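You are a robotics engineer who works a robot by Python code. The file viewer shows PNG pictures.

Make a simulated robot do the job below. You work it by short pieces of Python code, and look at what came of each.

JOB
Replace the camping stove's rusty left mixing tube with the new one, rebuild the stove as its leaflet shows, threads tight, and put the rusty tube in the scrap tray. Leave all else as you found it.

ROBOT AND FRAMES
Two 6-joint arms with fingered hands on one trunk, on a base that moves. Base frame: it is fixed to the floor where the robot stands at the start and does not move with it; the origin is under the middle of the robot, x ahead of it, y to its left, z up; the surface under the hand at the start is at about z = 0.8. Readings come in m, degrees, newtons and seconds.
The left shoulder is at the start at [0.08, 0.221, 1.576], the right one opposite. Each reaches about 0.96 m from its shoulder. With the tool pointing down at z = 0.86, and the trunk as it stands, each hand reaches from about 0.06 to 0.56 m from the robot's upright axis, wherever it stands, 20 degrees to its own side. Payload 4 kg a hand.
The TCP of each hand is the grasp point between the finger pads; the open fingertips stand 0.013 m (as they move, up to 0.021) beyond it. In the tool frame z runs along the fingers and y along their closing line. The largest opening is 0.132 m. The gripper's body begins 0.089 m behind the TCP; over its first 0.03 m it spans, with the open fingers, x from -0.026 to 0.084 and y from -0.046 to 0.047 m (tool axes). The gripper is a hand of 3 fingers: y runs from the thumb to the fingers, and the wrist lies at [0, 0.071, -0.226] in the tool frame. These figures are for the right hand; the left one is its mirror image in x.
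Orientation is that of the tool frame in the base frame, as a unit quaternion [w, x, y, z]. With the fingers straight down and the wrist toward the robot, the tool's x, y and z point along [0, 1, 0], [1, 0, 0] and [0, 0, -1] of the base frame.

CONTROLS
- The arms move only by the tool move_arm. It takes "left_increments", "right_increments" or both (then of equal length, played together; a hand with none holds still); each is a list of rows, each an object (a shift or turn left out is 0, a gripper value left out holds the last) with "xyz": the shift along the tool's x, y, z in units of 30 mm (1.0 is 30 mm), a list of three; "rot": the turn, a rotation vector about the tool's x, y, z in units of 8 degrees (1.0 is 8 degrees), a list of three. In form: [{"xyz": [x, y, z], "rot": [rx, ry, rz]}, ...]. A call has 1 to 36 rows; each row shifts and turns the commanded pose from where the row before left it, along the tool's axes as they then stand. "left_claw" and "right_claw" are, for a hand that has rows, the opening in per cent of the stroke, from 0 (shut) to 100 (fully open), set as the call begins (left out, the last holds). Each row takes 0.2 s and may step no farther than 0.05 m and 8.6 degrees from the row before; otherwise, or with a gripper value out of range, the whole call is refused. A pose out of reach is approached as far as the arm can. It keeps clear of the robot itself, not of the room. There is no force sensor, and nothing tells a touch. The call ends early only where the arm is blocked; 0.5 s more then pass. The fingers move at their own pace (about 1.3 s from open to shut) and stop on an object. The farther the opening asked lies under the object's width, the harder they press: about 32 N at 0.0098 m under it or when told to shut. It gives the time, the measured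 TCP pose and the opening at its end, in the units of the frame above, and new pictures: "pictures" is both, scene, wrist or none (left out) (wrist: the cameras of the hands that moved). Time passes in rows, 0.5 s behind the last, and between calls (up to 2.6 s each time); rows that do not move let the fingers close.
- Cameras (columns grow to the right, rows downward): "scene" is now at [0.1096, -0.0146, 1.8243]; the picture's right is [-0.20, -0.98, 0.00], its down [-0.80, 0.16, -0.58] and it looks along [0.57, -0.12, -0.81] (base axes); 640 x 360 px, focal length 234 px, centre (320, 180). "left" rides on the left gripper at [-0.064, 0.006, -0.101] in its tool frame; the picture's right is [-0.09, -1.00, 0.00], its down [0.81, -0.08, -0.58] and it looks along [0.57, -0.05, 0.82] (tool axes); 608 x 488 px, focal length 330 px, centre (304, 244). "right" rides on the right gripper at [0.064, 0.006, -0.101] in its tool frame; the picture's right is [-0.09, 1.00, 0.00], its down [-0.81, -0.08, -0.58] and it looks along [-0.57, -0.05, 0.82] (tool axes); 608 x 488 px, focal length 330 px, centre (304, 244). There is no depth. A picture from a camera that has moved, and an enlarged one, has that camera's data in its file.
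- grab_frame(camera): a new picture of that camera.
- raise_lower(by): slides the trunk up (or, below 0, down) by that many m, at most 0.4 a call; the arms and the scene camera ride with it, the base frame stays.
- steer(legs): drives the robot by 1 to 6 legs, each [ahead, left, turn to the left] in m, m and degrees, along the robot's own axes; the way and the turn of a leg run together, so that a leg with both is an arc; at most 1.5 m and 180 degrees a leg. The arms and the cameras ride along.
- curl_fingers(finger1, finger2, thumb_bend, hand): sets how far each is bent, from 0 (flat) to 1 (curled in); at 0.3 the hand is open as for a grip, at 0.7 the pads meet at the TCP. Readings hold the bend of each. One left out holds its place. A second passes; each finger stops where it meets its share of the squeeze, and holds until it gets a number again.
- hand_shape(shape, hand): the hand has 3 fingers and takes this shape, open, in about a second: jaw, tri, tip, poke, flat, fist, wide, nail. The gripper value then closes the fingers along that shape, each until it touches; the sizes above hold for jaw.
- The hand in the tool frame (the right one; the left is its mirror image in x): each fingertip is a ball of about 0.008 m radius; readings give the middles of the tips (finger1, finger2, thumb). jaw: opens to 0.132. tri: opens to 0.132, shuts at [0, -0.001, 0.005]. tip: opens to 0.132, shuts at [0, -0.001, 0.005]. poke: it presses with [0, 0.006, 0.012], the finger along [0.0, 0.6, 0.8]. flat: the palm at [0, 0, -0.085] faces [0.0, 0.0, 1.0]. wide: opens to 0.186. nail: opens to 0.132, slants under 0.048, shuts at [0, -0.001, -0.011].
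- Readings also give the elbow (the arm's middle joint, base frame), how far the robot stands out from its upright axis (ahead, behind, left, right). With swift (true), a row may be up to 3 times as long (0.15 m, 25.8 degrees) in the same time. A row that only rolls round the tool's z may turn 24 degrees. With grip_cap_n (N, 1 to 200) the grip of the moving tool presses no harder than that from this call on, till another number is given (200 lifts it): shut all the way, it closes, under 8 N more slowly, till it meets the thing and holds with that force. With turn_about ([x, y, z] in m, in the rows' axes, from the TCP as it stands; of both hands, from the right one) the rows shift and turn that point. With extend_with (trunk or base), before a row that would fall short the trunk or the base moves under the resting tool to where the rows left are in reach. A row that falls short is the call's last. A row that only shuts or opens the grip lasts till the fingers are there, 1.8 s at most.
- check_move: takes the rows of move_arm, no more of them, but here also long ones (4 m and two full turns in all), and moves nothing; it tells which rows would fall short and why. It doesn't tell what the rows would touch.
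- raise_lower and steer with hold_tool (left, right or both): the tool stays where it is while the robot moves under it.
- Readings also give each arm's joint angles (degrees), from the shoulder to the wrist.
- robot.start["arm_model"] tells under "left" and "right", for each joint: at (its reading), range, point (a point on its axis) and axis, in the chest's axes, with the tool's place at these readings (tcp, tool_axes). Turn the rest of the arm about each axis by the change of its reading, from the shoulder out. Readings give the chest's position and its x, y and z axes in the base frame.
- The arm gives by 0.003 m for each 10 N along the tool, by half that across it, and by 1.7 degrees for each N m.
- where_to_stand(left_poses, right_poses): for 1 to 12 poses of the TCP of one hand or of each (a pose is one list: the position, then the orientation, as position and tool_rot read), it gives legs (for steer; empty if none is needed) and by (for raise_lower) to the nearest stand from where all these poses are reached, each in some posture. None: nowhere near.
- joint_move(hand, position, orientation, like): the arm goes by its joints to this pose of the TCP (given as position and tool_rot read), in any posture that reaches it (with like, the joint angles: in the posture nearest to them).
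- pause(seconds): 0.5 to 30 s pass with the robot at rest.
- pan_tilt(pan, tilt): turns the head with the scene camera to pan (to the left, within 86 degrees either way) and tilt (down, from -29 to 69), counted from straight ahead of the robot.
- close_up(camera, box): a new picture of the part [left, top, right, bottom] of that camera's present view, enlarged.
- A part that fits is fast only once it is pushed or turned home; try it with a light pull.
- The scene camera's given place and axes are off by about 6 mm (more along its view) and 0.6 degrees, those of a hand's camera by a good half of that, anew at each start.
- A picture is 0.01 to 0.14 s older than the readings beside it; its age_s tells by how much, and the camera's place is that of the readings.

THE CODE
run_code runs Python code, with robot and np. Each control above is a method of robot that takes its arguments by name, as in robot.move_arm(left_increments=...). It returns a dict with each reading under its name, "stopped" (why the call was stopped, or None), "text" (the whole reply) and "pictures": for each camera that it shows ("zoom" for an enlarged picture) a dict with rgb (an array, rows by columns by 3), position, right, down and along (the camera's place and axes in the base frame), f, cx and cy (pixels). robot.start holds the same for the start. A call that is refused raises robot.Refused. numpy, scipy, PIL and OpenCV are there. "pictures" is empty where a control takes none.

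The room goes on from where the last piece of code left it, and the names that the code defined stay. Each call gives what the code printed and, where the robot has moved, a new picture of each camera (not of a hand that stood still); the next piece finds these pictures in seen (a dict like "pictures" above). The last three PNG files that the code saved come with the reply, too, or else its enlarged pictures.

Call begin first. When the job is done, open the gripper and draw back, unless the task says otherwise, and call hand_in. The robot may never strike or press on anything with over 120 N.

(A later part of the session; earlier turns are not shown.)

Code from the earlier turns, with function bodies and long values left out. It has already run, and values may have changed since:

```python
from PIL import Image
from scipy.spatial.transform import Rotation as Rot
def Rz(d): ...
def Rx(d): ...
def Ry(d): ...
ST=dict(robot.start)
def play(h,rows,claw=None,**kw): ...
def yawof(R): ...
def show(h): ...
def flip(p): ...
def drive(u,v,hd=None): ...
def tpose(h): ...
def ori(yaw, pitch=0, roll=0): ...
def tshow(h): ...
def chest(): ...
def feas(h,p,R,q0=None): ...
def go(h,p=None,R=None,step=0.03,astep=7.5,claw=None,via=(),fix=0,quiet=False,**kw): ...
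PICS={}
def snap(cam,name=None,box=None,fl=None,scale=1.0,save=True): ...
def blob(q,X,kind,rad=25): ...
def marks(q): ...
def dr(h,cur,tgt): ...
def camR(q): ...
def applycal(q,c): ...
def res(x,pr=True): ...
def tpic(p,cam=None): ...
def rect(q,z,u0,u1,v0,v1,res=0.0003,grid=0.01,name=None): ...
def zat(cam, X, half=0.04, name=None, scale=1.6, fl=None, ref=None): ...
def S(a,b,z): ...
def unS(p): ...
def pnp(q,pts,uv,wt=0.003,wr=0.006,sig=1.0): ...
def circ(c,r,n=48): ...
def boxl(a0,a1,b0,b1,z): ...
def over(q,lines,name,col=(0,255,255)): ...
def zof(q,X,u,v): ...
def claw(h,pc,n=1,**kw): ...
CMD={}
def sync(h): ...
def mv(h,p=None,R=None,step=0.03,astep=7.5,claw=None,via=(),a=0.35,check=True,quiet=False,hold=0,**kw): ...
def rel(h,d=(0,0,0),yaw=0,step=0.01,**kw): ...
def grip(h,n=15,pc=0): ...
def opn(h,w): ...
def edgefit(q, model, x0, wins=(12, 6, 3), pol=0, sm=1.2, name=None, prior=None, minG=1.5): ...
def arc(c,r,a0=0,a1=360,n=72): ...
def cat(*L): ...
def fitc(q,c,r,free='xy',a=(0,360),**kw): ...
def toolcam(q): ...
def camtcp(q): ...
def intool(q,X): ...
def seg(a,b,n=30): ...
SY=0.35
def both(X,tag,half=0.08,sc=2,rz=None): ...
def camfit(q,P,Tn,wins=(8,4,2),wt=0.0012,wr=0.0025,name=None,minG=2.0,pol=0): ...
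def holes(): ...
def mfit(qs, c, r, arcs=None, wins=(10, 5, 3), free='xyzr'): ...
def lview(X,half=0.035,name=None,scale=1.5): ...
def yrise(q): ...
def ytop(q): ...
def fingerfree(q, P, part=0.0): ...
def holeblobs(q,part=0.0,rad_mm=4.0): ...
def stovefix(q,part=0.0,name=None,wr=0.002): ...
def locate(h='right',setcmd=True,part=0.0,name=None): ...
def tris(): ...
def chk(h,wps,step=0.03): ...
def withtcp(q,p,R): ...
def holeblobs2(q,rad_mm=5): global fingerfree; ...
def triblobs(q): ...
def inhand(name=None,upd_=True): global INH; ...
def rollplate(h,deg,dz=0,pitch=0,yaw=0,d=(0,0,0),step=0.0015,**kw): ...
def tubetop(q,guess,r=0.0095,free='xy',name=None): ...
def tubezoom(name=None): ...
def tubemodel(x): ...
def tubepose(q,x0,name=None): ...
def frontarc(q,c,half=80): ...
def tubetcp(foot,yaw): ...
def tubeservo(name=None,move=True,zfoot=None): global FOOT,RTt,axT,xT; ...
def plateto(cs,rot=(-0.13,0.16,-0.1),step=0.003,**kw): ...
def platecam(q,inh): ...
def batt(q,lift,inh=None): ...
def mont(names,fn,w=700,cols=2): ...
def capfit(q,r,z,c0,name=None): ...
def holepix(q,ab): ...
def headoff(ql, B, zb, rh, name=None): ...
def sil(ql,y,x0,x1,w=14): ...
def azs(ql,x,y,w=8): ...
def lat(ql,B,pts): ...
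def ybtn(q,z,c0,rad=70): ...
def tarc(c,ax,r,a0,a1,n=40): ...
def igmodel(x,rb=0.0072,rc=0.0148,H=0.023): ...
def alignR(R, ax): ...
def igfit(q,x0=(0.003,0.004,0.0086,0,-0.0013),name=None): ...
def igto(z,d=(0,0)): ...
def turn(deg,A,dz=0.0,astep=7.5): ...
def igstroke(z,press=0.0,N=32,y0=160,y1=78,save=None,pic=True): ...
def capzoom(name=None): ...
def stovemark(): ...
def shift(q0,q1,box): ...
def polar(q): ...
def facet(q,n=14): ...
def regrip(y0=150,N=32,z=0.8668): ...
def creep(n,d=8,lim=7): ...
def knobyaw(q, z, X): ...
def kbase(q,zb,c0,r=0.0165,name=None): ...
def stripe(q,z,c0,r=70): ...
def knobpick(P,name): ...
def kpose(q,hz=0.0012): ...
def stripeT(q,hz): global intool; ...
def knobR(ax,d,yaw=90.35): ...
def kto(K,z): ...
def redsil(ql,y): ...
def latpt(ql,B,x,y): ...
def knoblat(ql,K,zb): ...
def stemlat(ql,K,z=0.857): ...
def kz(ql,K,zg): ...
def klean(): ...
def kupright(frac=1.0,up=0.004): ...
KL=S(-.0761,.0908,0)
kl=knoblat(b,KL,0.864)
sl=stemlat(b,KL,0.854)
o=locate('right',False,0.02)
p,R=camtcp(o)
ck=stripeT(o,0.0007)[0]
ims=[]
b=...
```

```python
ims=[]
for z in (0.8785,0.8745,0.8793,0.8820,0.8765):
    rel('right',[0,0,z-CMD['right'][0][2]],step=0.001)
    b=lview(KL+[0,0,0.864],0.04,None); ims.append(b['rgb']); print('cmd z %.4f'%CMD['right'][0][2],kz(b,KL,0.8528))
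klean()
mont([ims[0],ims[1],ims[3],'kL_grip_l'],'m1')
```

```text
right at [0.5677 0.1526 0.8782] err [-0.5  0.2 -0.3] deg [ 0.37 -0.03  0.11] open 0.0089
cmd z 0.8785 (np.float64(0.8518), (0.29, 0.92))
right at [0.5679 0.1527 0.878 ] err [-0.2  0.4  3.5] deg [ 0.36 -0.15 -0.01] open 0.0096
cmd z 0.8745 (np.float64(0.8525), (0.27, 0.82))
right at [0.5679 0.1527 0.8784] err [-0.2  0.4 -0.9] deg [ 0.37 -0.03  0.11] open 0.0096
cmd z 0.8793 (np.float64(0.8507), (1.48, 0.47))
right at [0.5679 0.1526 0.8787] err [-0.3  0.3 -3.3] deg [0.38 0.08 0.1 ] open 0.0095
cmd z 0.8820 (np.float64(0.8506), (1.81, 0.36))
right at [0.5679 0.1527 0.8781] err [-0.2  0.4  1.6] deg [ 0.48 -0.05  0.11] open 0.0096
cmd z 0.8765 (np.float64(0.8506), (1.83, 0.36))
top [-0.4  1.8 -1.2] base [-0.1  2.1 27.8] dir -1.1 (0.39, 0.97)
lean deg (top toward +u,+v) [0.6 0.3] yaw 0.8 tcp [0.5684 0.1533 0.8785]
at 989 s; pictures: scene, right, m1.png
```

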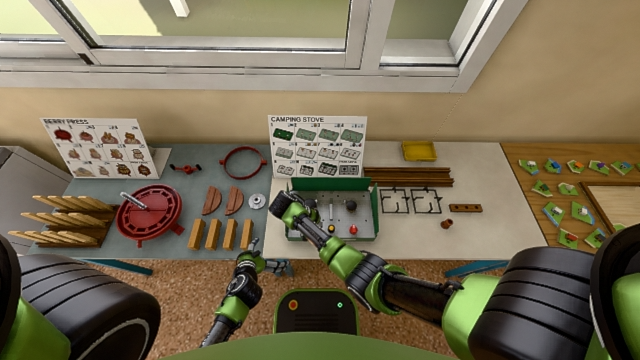

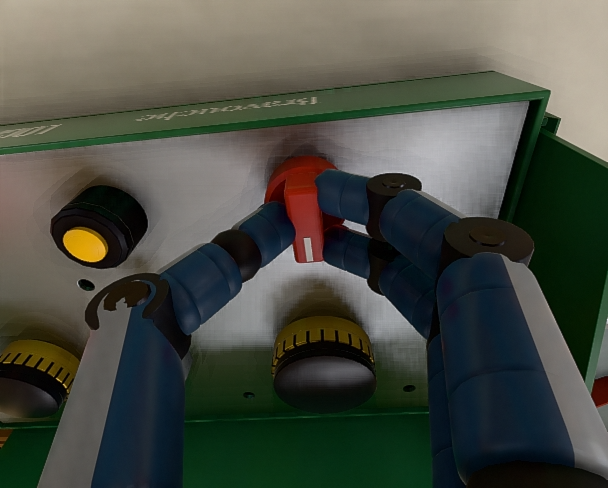

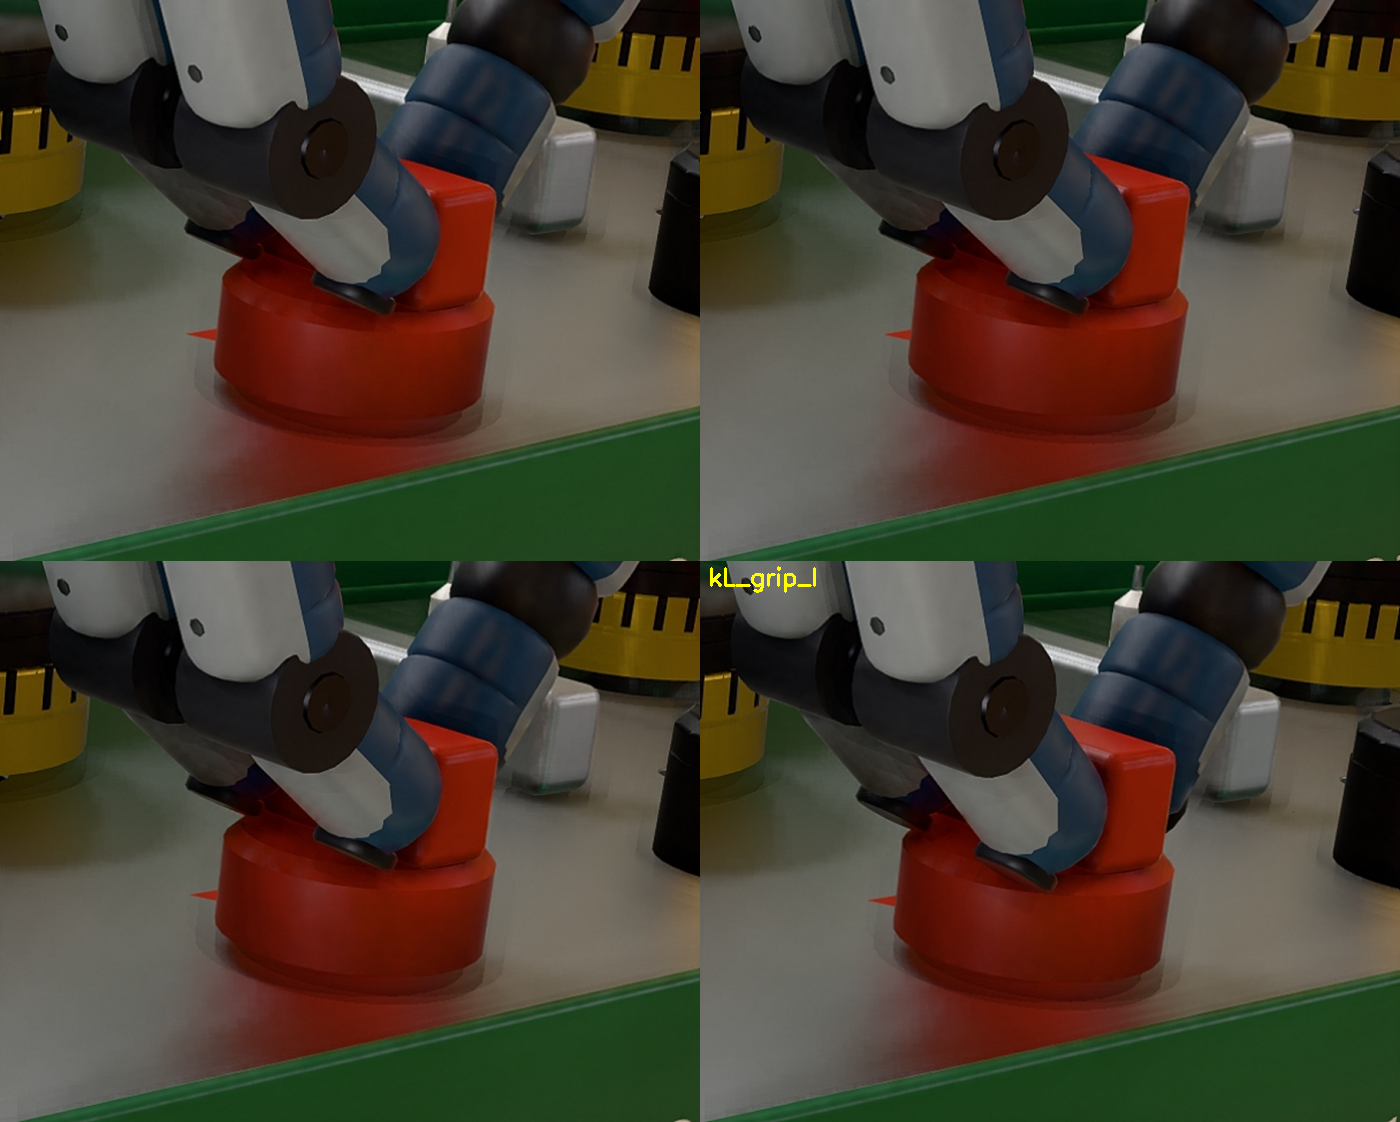

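```python
rel('right',[0,0,0.002],step=0.002)
opn('right',0.03)
sync('right')
rel('right',[0,0,0.022],step=0.008)
mv('right',[0.568,0.15,0.925],ori(98),step=0.015)
o=locate('right',False,0.0); s=stripe(o,0.8805,KL+[0.009,0,0]); print(unS(s[0]),s)
for n in ['sR_open','sR_grip','sR_4_r','sR_14_r','sR_44_r','sR_down','sR_rel','sL_open','sL_grip','sL_12','sL_42_r','sL_down','sL_rel']:
    p,R=camtcp(PICS[n]); print(n,p,round(yawof(R),2),R[:,2],PICS[n]['rgb'].shape)
mont(['sL_open','sL_grip','sL_12','sL_42_r'],'m1')
mont(['sR_grip_l','sR_4_l','sR_14_l','sL_42_l'],'m2')
mont(['sR_down','sR_rel','sL_down','sL_rel'],'m3')
```

```text
right at [0.5679 0.1526 0.8783] err [-0.3  0.3 -0.2] deg [ 0.48 -0.05  0.11] open 0.0096
right open 0.0312
right at [0.5695 0.1519 0.8999] err [ 1.1 -0.2  0.6] deg [ 0.1  -0.12  0.  ] open 0.0312
right at [0.5689 0.1509 0.9247] err [ 0.9  0.9 -0.3] deg [-0.57  0.01  0.1 ] open 0.0312
true-cmd mm [-0.6  0.1  0.1] deg [-0.13 -0.07 -0.  ] true-pic [-0.7 -0.4 -1. ] (3, (0.32, 0.71))
[-0.0677  0.0911  0.8805] (array([0.5766, 0.155 , 0.8805]), array([-9.5,  3.6, 44.5]), 0.7, array([ 3. , 11.7]))
sR_open [ 0.6267 -0.0266  0.8916] 90.57 [-0.002   0.0052 -1.    ] (976, 1216, 3)
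sR_grip [ 0.6261 -0.0265  0.8918] 90.43 [-0.004   0.0052 -1.    ] (976, 1216, 3)
sR_4_r [ 0.6262 -0.0265  0.8948] 90.36 [-0.0036  0.0046 -1.    ] (976, 1216, 3)
sR_14_r [ 0.626  -0.0269  0.9085] 90.38 [-0.0008 -0.0033 -1.    ] (976, 1216, 3)
sR_44_r [ 0.6244 -0.0254  0.9367] 90.49 [ 0.0006 -0.0063 -0.9999] (976, 1216, 3)
sR_down [ 0.6793 -0.2297  0.8508] 89.84 [ 0.0059  0.0022 -0.9999] (732, 912, 3)
sR_rel [ 0.6792 -0.23    0.8505] 89.84 [ 0.0057  0.0011 -1.    ] (732, 912, 3)
sL_open [0.6273 0.1533 0.8949] 90.38 [ 0.0006 -0.0038 -1.    ] (976, 1216, 3)
sL_grip [0.6273 0.1531 0.8944] 90.36 [ 0.0004 -0.0019 -1.    ] (976, 1216, 3)
sL_12 [0.628  0.1544 0.9034] 90.45 [-0.0011 -0.0028 -1.    ] (976, 1216, 3)
sL_42_r [0.6275 0.1522 0.9346] 90.43 [-0.0031 -0.0035 -1.    ] (976, 1216, 3)
sL_down [ 0.6819 -0.3764  0.8502] 90.33 [ 0.0036 -0.0007 -1.    ] (732, 912, 3)
sL_rel [ 0.6807 -0.3762  0.8493] 90.24 [ 0.0031 -0.0026 -1.    ] (732, 912, 3)
at 993 s; pictures: scene, right, m1.png, m2.png, m3.png
```

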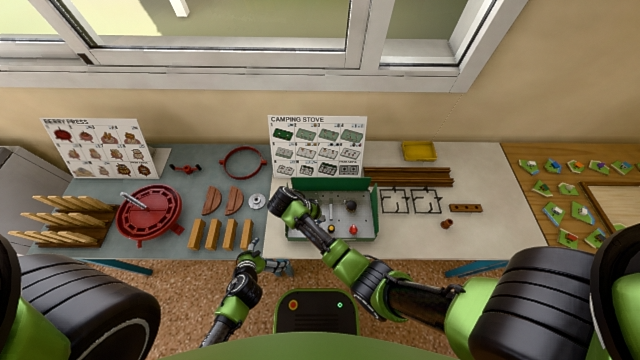

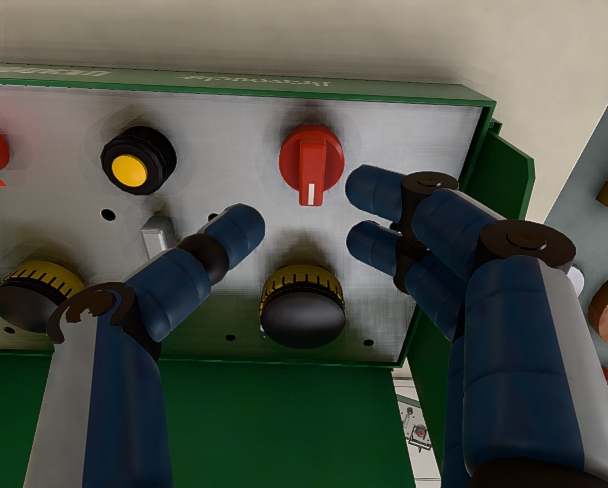

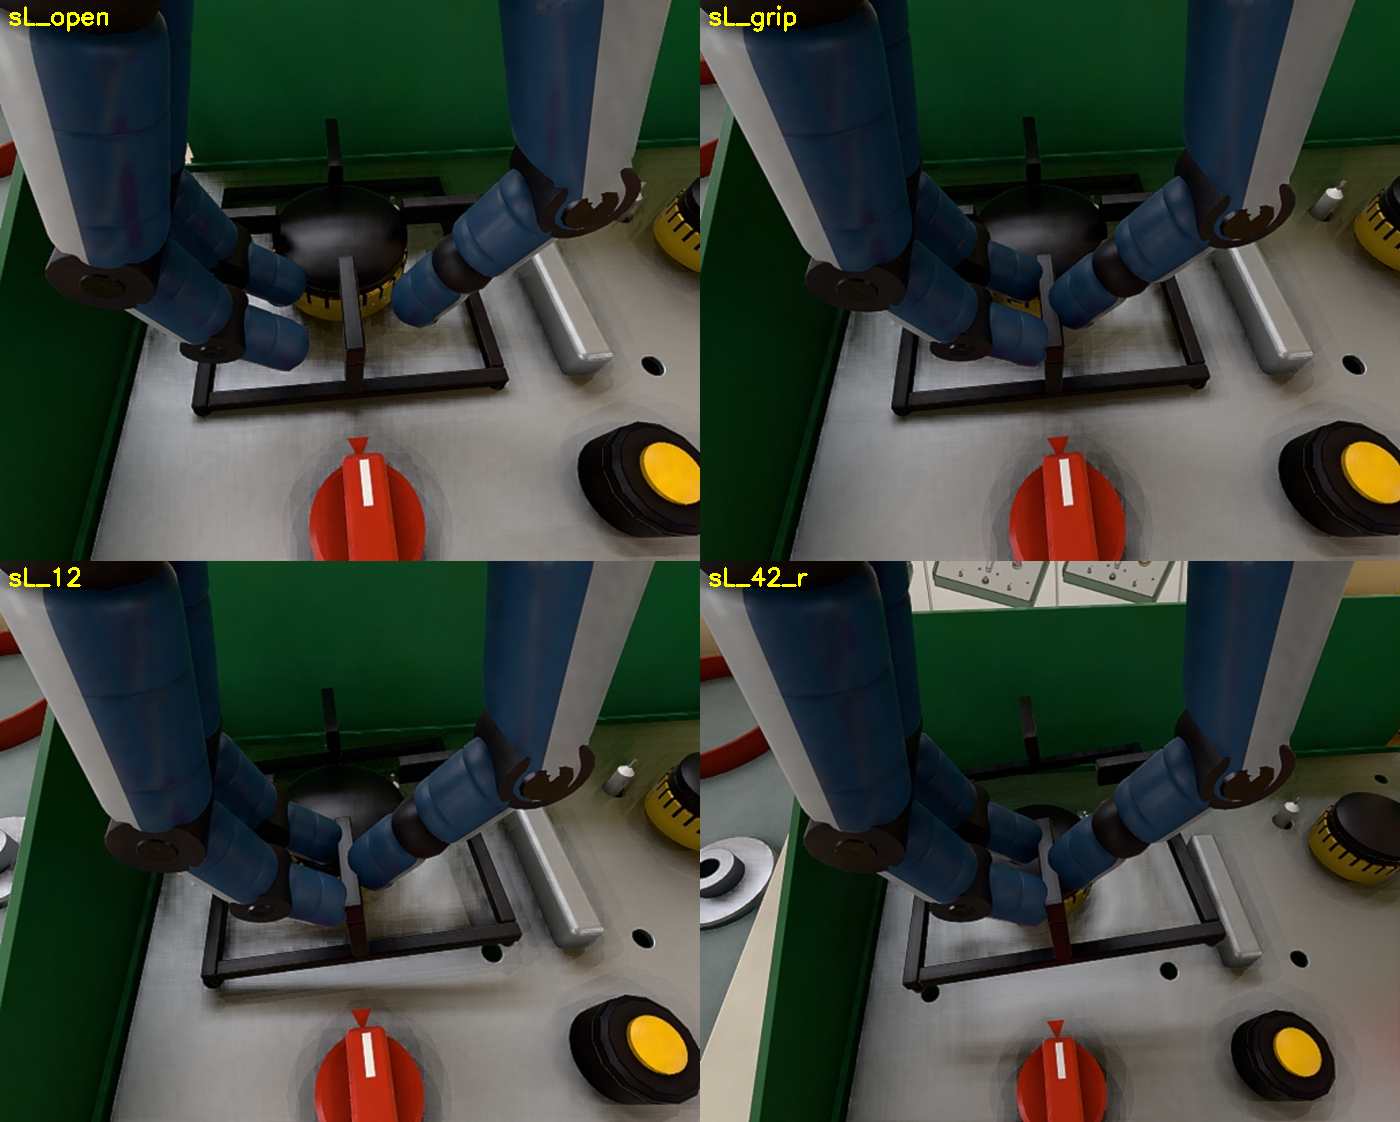

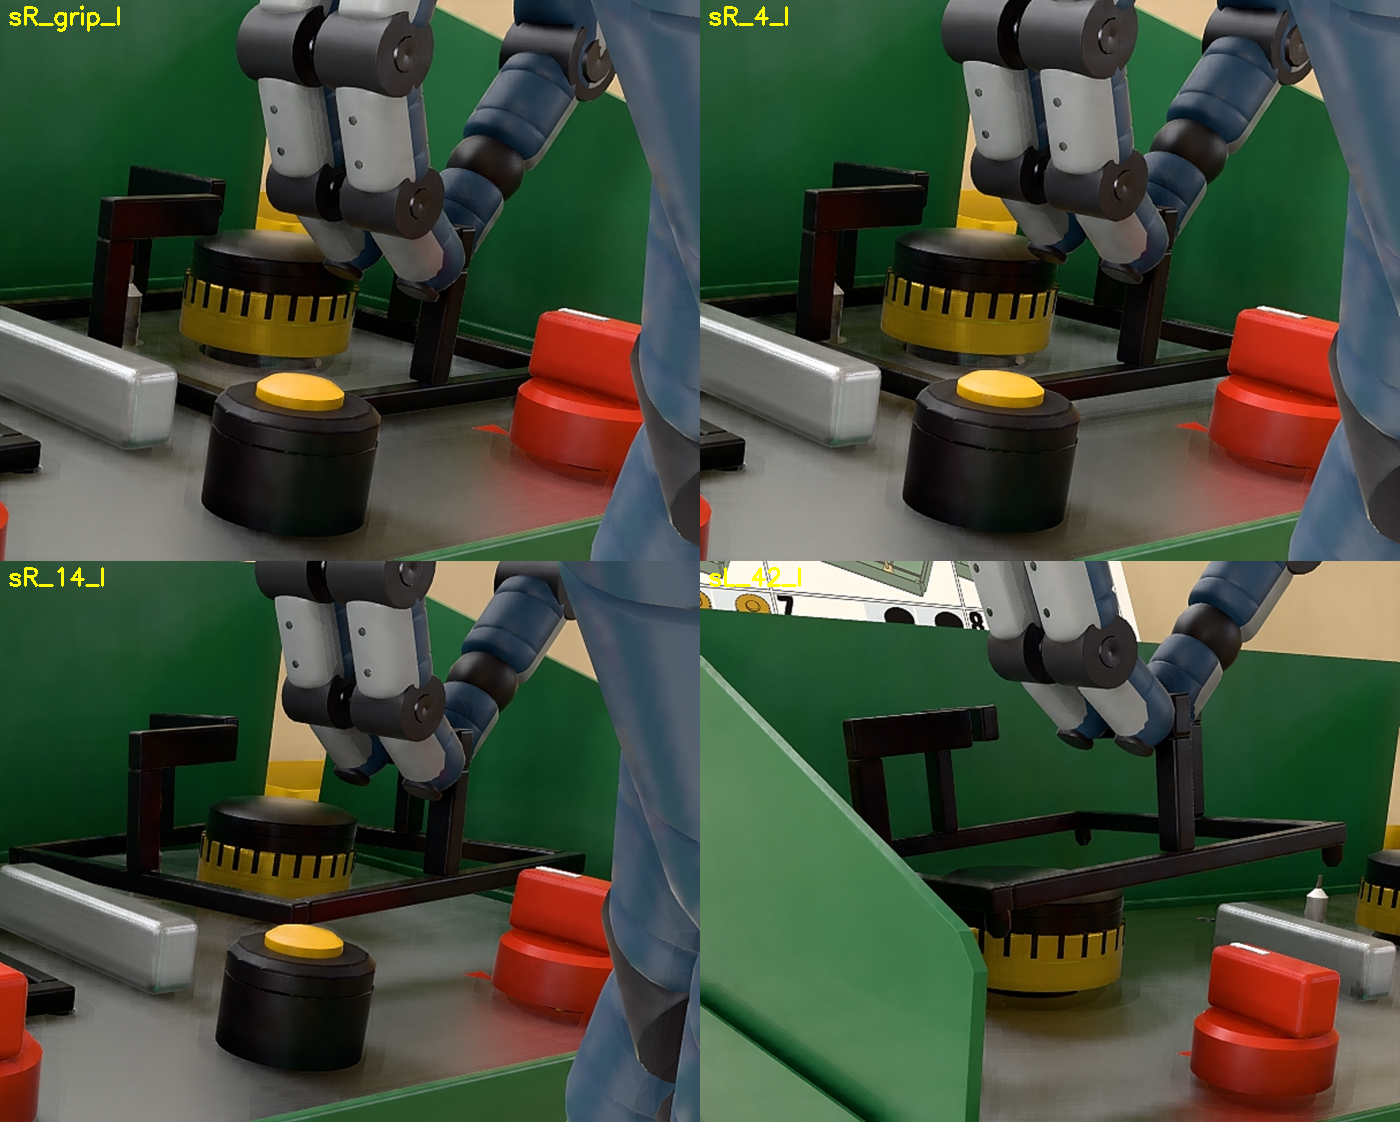

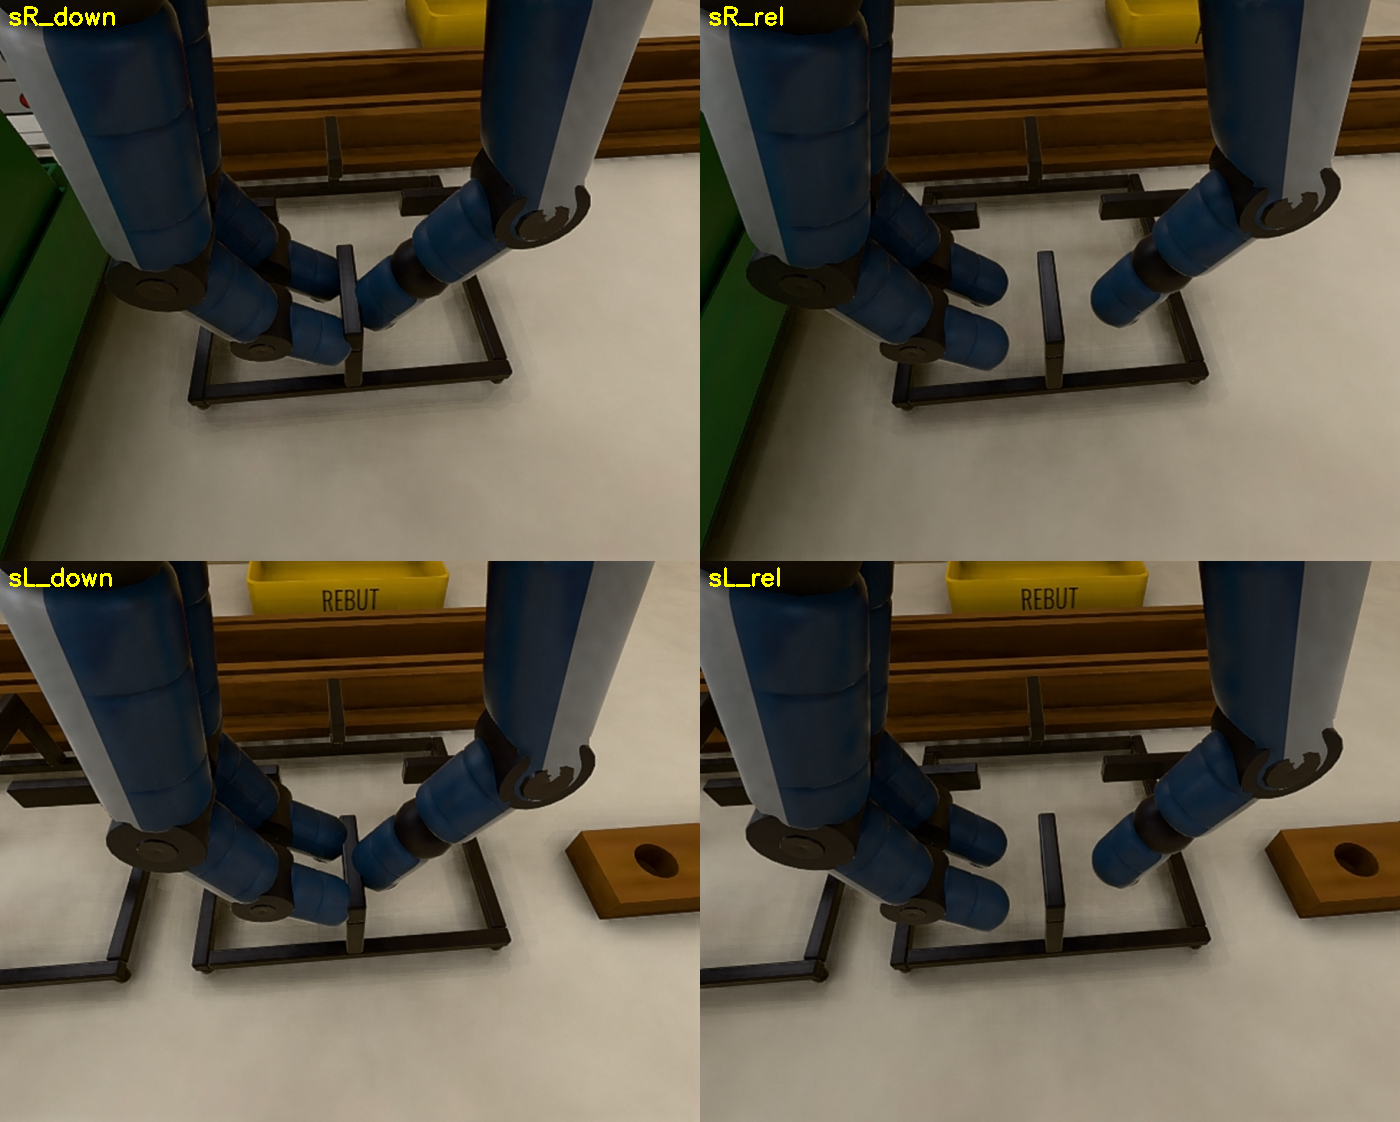

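```python
SP=dict(H=0.060,wb=0.006,hb=0.006,wp=0.005,dp=0.007,zt=0.046,ha=0.010,ri=0.027,wa=0.005)
def sboxes(g):
    H,wb,hb,wp,dp,zt,ha,ri,wa=[g[k] for k in ['H','wb','hb','wp','dp','zt','ha','ri','wa']]; B=[]
    for k in range(4):
        Q=Rz(90*k)
        for lo,hi in [((-H,-H,0),(-H+wb,H,hb)),((-H,-wp/2,hb),(-H+dp,wp/2,zt-ha)),((-H,-wa/2,zt-ha),(-ri,wa/2,zt))]:
            a,b=Q@np.array(lo),Q@np.array(hi); B.append((np.minimum(a,b),np.maximum(a,b)))
    return B
def sedges(g,cam,ds=0.004):
    # silhouette samples (box index, corner codes, fraction) for a camera at cam in the support's frame
    B=sboxes(g); out=[]
    for bi,(lo,hi) in enumerate(B):
        for ax in range(3):
            o=[i for i in range(3) if i!=ax]
            for s0 in (0,1):
                for s1 in (0,1):
                    f=lambda i,s:(cam[i]>hi[i]) if s else (cam[i]<lo[i])
                    if f(o[0],s0)==f(o[1],s1): continue
                    n=max(1,int((hi[ax]-lo[ax])/ds))
                    for t in (np.arange(n)+.5)/n:
                        w=np.zeros(3); w[ax]=t; w[o[0]]=s0; w[o[1]]=s1; out.append((bi,w,ax))
    bi=np.array([e[0] for e in out]); w=np.array([e[1] for e in out]); ax=np.array([e[2] for e in out])
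    LO=np.array([b[0] for b in B]); HI=np.array([b[1] for b in B]); P=LO[bi]+(HI-LO)[bi]*w
    d=P-cam; keep=np.ones(len(P),bool)
    for j,(lo,hi) in enumerate(B):
        with np.errstate(divide='ignore',invalid='ignore'):
            t0=(lo-0.0012-cam)/d; t1=(hi+0.0012-cam)/d
        hit=np.minimum(t0,t1).max(1)<np.maximum(t0,t1).min(1); keep&=~(hit&(bi!=j))
    return bi[keep],w[keep],ax[keep]
def spts(g,E):
    B=sboxes(g); LO=np.array([b[0] for b in B]); HI=np.array([b[1] for b in B]); bi,w,ax=E
    return LO[bi]+(HI-LO)[bi]*w,np.eye(3)[ax]
def sprep(q,c,R,g,mask=None):
    E=sedges(g,R.T@(q['position']-c)); P,Tn=spts(g,E); Pw=P@R.T+c; k=fingerfree(q,Pw) if 'tips' in q else np.ones(len(P),bool)
    if mask is not None: k&=mask(Pw)
    return tuple(e[k] for e in E)
def sfit(q,c,R,g=None,free=(),wins=(10,5,3),name=None,prior=(0.01,0.01,0.01,0.1,0.1,0.1),mask=None):
    g=dict(g or SP); q=dict(q); q['rgb']=np.clip((q['rgb']/255.)**0.6*255,0,255).astype(np.uint8)
    for it,ww in enumerate((wins[:2],wins[1:])):
        E=sprep(q,c,R,g,mask)
        def un(x):
            gg=dict(g); gg.update({k:g[k]+v for k,v in zip(free,x[6:])}); return c+x[:3],Rot.from_rotvec(x[3:6]/0.06).as_matrix()@R,gg
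        def model(x):
            cc,RR,gg=un(x); P,Tn=spts(gg,E); return P@RR.T+cc,Tn@RR.T
        pr=np.r_[prior[:3],np.array(prior[3:])*0.06,[0.003]*len(free)]
        x,e=edgefit(q,model,np.zeros(6+len(free)),wins=ww,name=name if it else None,prior=pr,minG=3); c,R,g=un(x)
    return c,R,g,e
def rpy(R): return np.round(np.degrees(Rot.from_matrix(R).as_rotvec()),2)
TIPO=[[0.012,0.0215,0.005],[-0.012,0.0215,0.005],[0,-0.0225,0.004]]; TIPG=[[0.012,0.0085,0.005],[-0.012,0.0085,0.005],[0,-0.0095,0.003]]
q=dict(PICS['sL_rel'],tips=TIPO); p,_=camtcp(q)
c,R,g,e=sfit(q,np.array([p[0]+0.0425,p[1],0.8065]),np.eye(3),free=('wb','hb','wp','dp','zt','ha','ri','wa'),name='f',prior=(0.01,0.01,0.0003,0.001,0.001,0.1)); print(c,rpy(R),{k:round(v*1000,2) for k,v in g.items()},e)
q=dict(PICS['sL_open'],tips=TIPO)
c,R,g2,e=sfit(q,S(0.025,0.09,0.849),Rz(SY),g=g,free=('wb','hb','wp','dp','zt','ha','ri','wa'),name='f2',prior=(0.01,0.01,0.0003,0.001,0.001,0.1)); print(unS(c),rpy(R),{k:round(v*1000,2) for k,v in g2.items()},e)
```

```text
[ 0.7242 -0.3757  0.8062] [-0.04  0.08 -0.3 ] {'H': 60.0, 'wb': np.float64(5.66), 'hb': np.float64(4.74), 'wp': np.float64(5.37), 'dp': np.float64(5.78), 'zt': np.float64(43.07), 'ha': np.float64(8.87), 'ri': np.float64(24.45), 'wa': np.float64(5.58)} (0.14, 0.98)
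[0.0262 0.0897 0.8497] [-0.13  0.03  0.26] {'H': 60.0, 'wb': np.float64(5.63), 'hb': np.float64(4.86), 'wp': np.float64(5.52), 'dp': np.float64(8.36), 'zt': np.float64(43.7), 'ha': np.float64(10.13), 'ri': np.float64(24.35), 'wa': np.float64(4.49)} (0.28, 0.87)
at 993 s; pictures: f.png, f2.png
```

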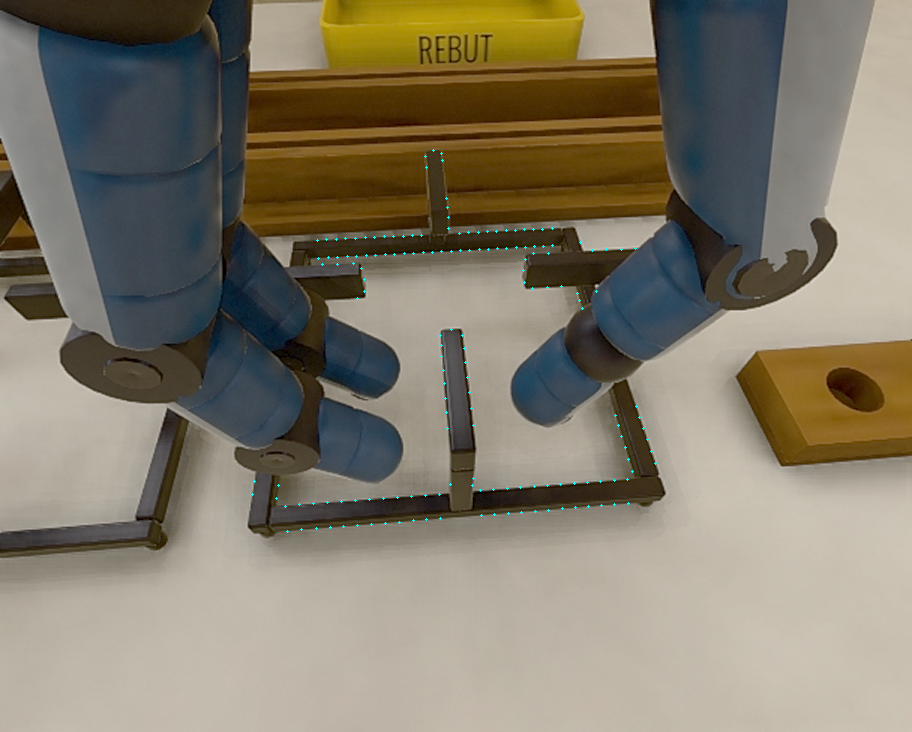

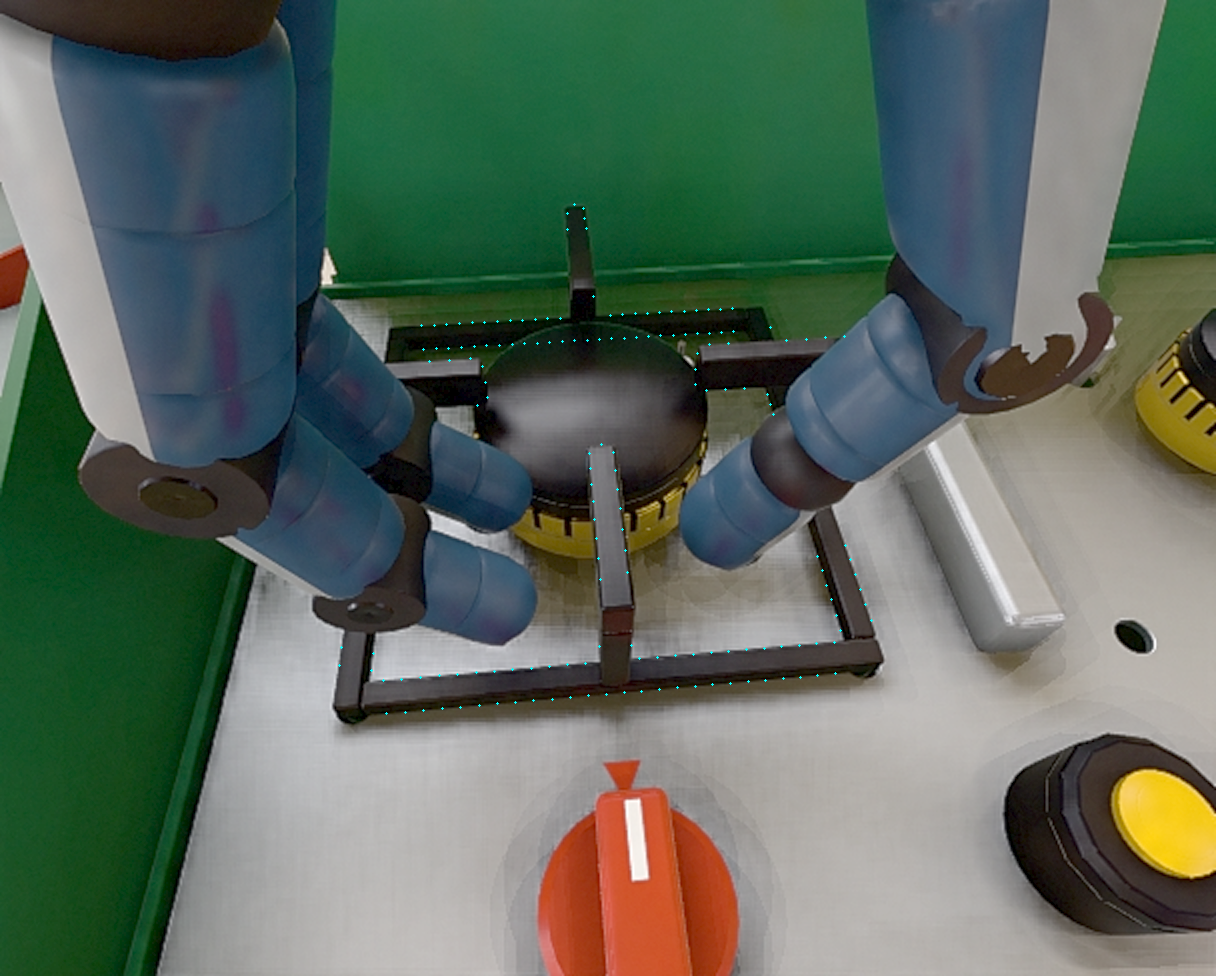

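```python
SP.update(wb=0.0057,hb=0.005,wp=0.0053,dp=0.006,zt=0.0434,ha=0.0095,ri=0.0244,wa=0.0052)
def ssnap(name=None):
    q=snap('right',name,scale=2,save=False); q['tips']=ST['right_fingertips']; return q
def shover(c0,name='f'):
    q=ssnap(); c,R,g,e=sfit(q,c0,np.eye(3),wins=(16,7,3),name=name,prior=(0.01,0.01,0.0005,0.002,0.002,0.1)); print(c,rpy(R),e,'tcp',camtcp(q)[0]); return q,c,R
CS=np.array([0.7242,-0.3757,0.8062])
W=[([0.565,0.07,0.945],ori(102)),([0.58,-0.05,0.975],ori(103)),([0.60,-0.25,0.985],ori(102)),([0.68,-0.376,0.93],ori(93)),([0.6825,-0.376,0.88],ori(90))]
for w in W: print(feas('right',*w))
mv('right',*W[-1],via=W[:-1],claw=0.027/0.132*100)
q,c,R=shover(CS)
```

```text
(array([ -38.,    1.,   95.,  -38., -111.,  -73.]), 0.0)
(array([ -20.,   -6.,  108.,  -41., -103.,  -92.]), 0.0)
(array([  14.,   -5.,  108.,  -36.,  -84., -118.]), 0.0)
(array([  26.,   15.,   74.,  -36.,  -72., -113.]), 0.0)
(array([  26.,   18.,   62.,  -39.,  -66., -103.]), 0.0)
right at [ 0.6826 -0.3748  0.8798] err [ 0.1  1.2 -0.2] deg [-0.22  0.13  0.13] open 0.0271
[ 0.7248 -0.375   0.8068] [-0.05  0.1  -0.4 ] (0.37, 0.98) tcp [ 0.6824 -0.3752  0.881 ]
at 998 s; pictures: scene, right, f.png
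```

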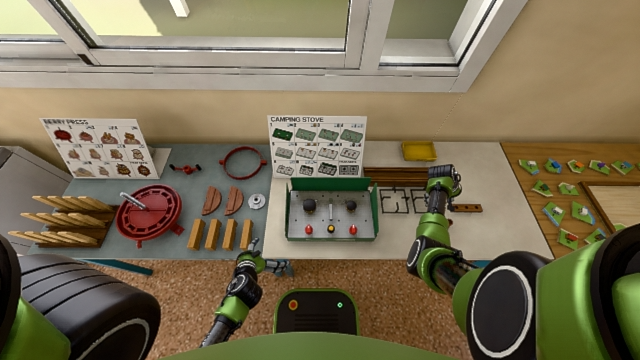

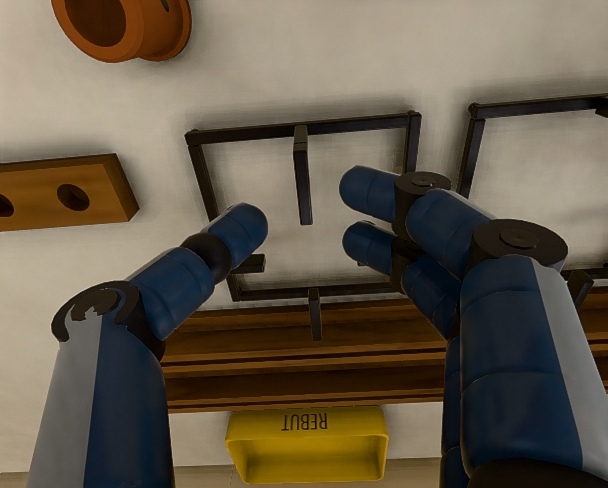

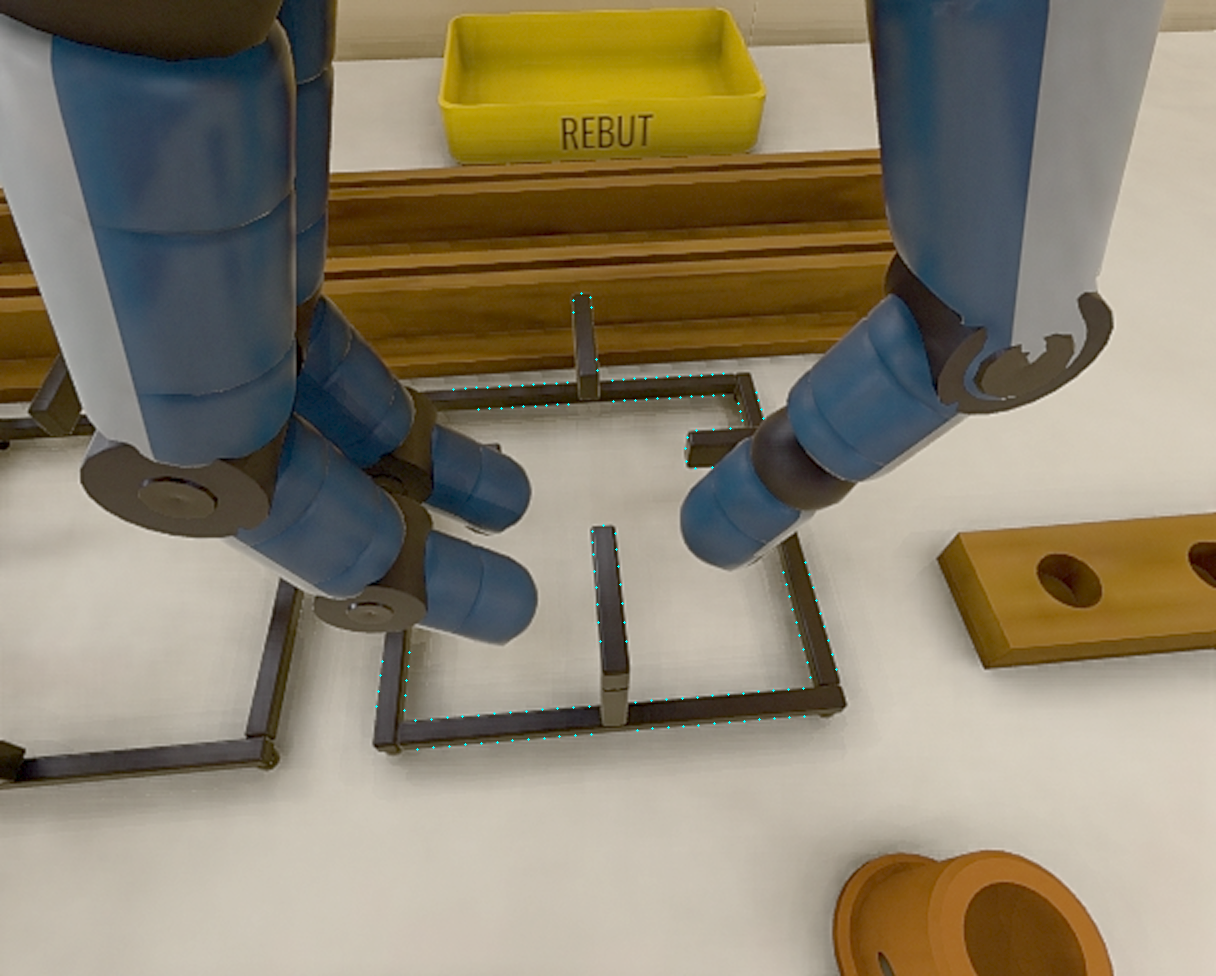

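```python
def spick(c,R):
    yaw=90+rpy(R)[2]
    for dz,g_,st in [(0.012,0.8,0.008),(0,0.6,0.004)]:
        q=ssnap(); c,R,_,e=sfit(q,c,R,prior=(0.01,0.01,0.002,0.002,0.002,0.1))
        tgt=c+R@np.array([-0.0415,0,0.0432]); d=tgt+[0,0,dz]-camtcp(q)[0]; d[:2]*=g_
        mv('right',CMD['right'][0]+d,ori(yaw),step=st,a=0)
    q=ssnap(); c,R,_,e=sfit(q,c,R,prior=(0.01,0.01,0.002,0.002,0.002,0.1)); print('in tool',np.round(intool(q,c)*1000,1),e)
    global SIN
    p,Rt=camtcp(q); SIN=(Rt.T@(c-p),Rt.T@R)
    grip('right',40)
def sinhand(name=None,wins=(16,7,3),q=None):
    global SIN
    q=q or ssnap(); p,Rt=camtcp(q); c,R,_,e=sfit(q,p+Rt@SIN[0],Rt@SIN[1],wins=wins,name=name,prior=(0.004,0.004,0.003,0.08,0.08,0.08))
    SIN=(Rt.T@(c-p),Rt.T@R); print('support',c,'rot',rpy(R),'in tool',np.round(SIN[0]*1000,1),e); return c,R
spick(c,R)
sinhand()
for dz in (0.004,0.006,0.01,0.02):
    rel('right',[0,0,dz],step=0.003); sinhand('f')
```

```text
right at [ 0.6824 -0.3764  0.8614] err [-0.9 -1.2  0.4] deg [-0.09  0.24  0.07] open 0.0271
right at [ 0.6836 -0.3762  0.8493] err [ 0.  -1.7  0.7] deg [-0.1   0.12  0.07] open 0.0271
in tool [-42.2   0.6  43. ] (0.43, 0.98)
right grip open 0.0024 [0.7, 0.7, 0.69] [[0.0116, 0.007, 0.005], [-0.0121, 0.0067, 0.005], [-0.0005, -0.0084, 0.0024]]
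support [ 0.7258 -0.3744  0.8068] rot [-0.43  0.13 -0.18] in tool [-42.2   0.5  41.7] (0.41, 0.95)
right at [ 0.6834 -0.3739  0.8507] err [-0.2  0.6 -1.9] deg [0.02 0.23 0.07] open 0.0024
support [ 0.7242 -0.3744  0.8097] rot [-1.47  1.4  -0.24] in tool [-41.5  -0.3  42.5] (0.42, 0.94)
right at [ 0.6818 -0.3738  0.8579] err [-1.8  0.7 -0.7] deg [-0.11  0.01  0.07] open 0.0025
support [ 0.7213 -0.3747  0.8128] rot [-3.47  3.63  0.57] in tool [-39.8  -0.9  44.2] (0.49, 0.94)
right at [ 0.6833 -0.3752  0.8698] err [-0.3 -0.7  1.2] deg [-0.11  0.01  0.07] open 0.0027
support [ 0.7238 -0.3764  0.8249] rot [-4.12  3.91  0.73] in tool [-39.6  -1.2  44.4] (0.45, 0.92)
right at [ 0.6842 -0.3761  0.89  ] err [ 0.7 -1.6  1.4] deg [-0.11  0.01  0.07] open 0.0025
support [ 0.723  -0.3778  0.8469] rot [-4.02  3.92  0.68] in tool [-39.4  -1.3  44.5] (0.58, 0.87)
at 1008 s; pictures: scene, right, f.png
```

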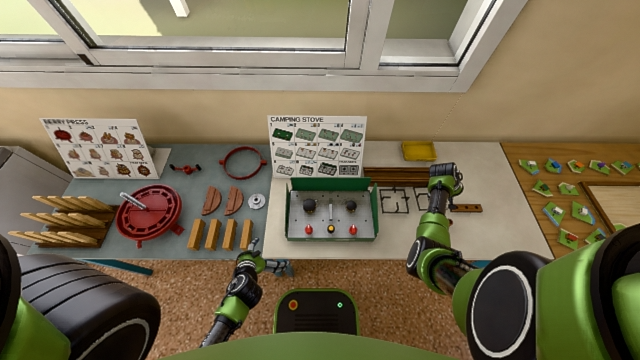

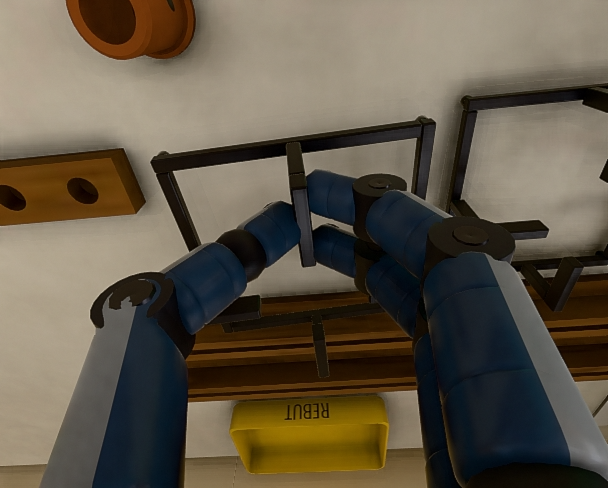

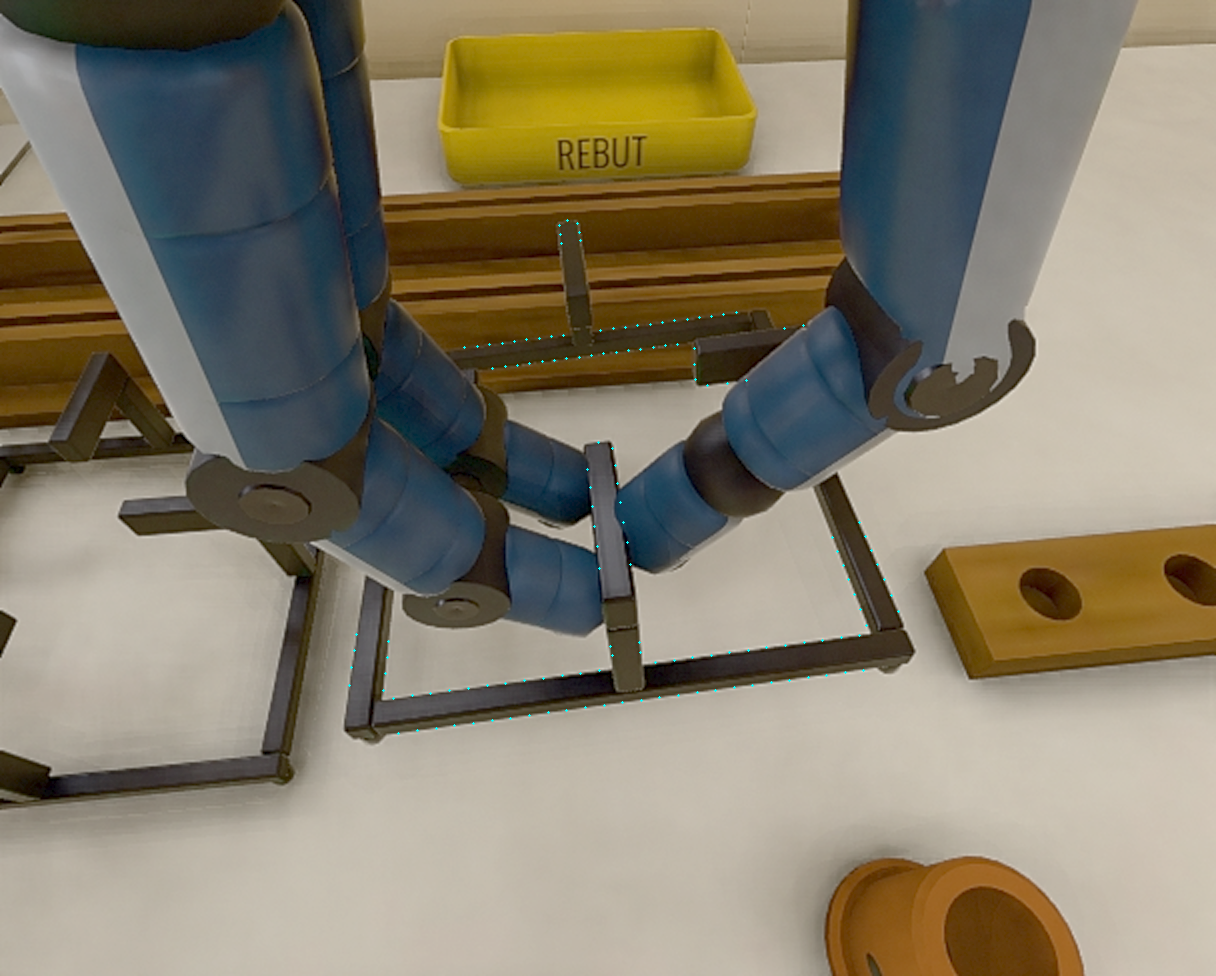

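```python
def spose(c,yaw=SY,roll=0,pitch=0):
    Rs=Ry(pitch)@Rx(roll)@Rz(yaw); Rt=Rs@SIN[1].T; return np.asarray(c)-Rt@SIN[0],Rt
SL=S(0.025,0.09,0.849); SR=S(0.025,-0.09,0.849)
W=[spose([0.72,-0.376,0.90],3),spose([0.66,-0.30,0.985],10),spose([0.645,-0.06,0.985],13),spose([0.655,0.07,0.96],11),spose([0.662,0.125,0.915],6),spose(SL+[0,0,0.045]),spose(SL+[0,0,0.01])]
for w in W: print(w[0],round(yawof(w[1]),1),feas('right',*w))
r=chk('right',W[:-1],0.025)
```

```text
[ 0.6776 -0.3792  0.9416] 92.1 (array([  29.,   14.,   79.,  -30.,  -72., -115.]), 0.0)
[ 0.6183 -0.3083  1.0266] 99.1 (array([  25.,    1.,  109.,  -27.,  -86., -126.]), 0.0)
[ 0.6038 -0.0705  1.0266] 102.1 (array([ -13.,   -5.,  116.,  -37., -105.,  -99.]), 0.0)
[0.6135 0.0609 1.0016] 100.1 (array([ -32.,    4.,  102.,  -38., -112.,  -79.]), 0.0)
[0.6198 0.1196 0.9566] 95.1 (array([ -38.,   10.,   87.,  -34., -111.,  -64.]), 0.0)
[0.6269 0.1532 0.9356] 89.4 (array([ -40.,   15.,   76.,  -31., -111.,  -54.]), 0.0)
[0.6269 0.1532 0.9006] 89.4 (array([ -40.,   16.,   69.,  -30., -106.,  -51.]), 0.0)
30 every row is in reach
right fingertips at the last pose, as now bent (base frame): [[0.578, 0.267, 0.931], [0.602, 0.272, 0.933], [0.593, 0.253, 0.933]]
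at 1008 s; pictures: scene
```

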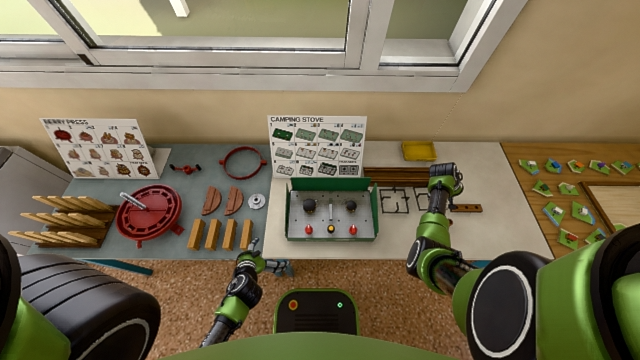

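```python
mv('right',*W[2],via=W[:2],step=0.02,astep=4)
sinhand()
W2=[spose([0.655,0.07,0.96],11),spose([0.662,0.125,0.915],6)]
mv('right',*W2[1],via=W2[:1],step=0.02,astep=4)
sinhand()
mv('right',*spose(SL+[0,0,0.042]),step=0.01,astep=3)
c,R=sinhand('f')
q=ssnap()
print([ (ab,holepix(q,ab)) for ab in [(-0.032,0.033),(-0.032,0.147),(-0.032,-0.033)]])
b=lview(SL+[0,0,0.03],0.11,'b')
```

```text
right at [ 0.6051 -0.0701  1.0289] err [1.2 0.5 2.3] deg [ 0.12 -0.16 -0.44] open 0.0025
support [ 0.6443 -0.0595  0.9874] rot [ 0.09 -0.64 12.91] in tool [-38.3  -1.4  44.3] (0.4, 0.73)
right at [0.6219 0.1184 0.9574] err [ 0.6 -1.4  0.6] deg [-0.31  0.03  0.01] open 0.0025
support [0.6619 0.1242 0.9139] rot [-0.06  1.34  5.98] in tool [-37.6  -1.4  45.1] (0.39, 0.69)
right at [0.6273 0.154  0.9332] err [-0.8  0.5  0.4] deg [-0.14  0.02  0.27] open 0.0022
support [0.6687 0.1543 0.8883] rot [0.14 2.83 0.13] in tool [-37.   -2.   47.1] (0.44, 0.92)
[((-0.032, 0.033), (array([ 1.76, -0.79]), (0.44, 1.0))), ((-0.032, 0.147), (array([ 1.73, -0.76]), (0.52, 1.0))), ((-0.032, -0.033), (array([ 1.82, -0.79]), (0.29, 1.0)))]
at 1018 s; pictures: scene, right, f.png, b.png
```

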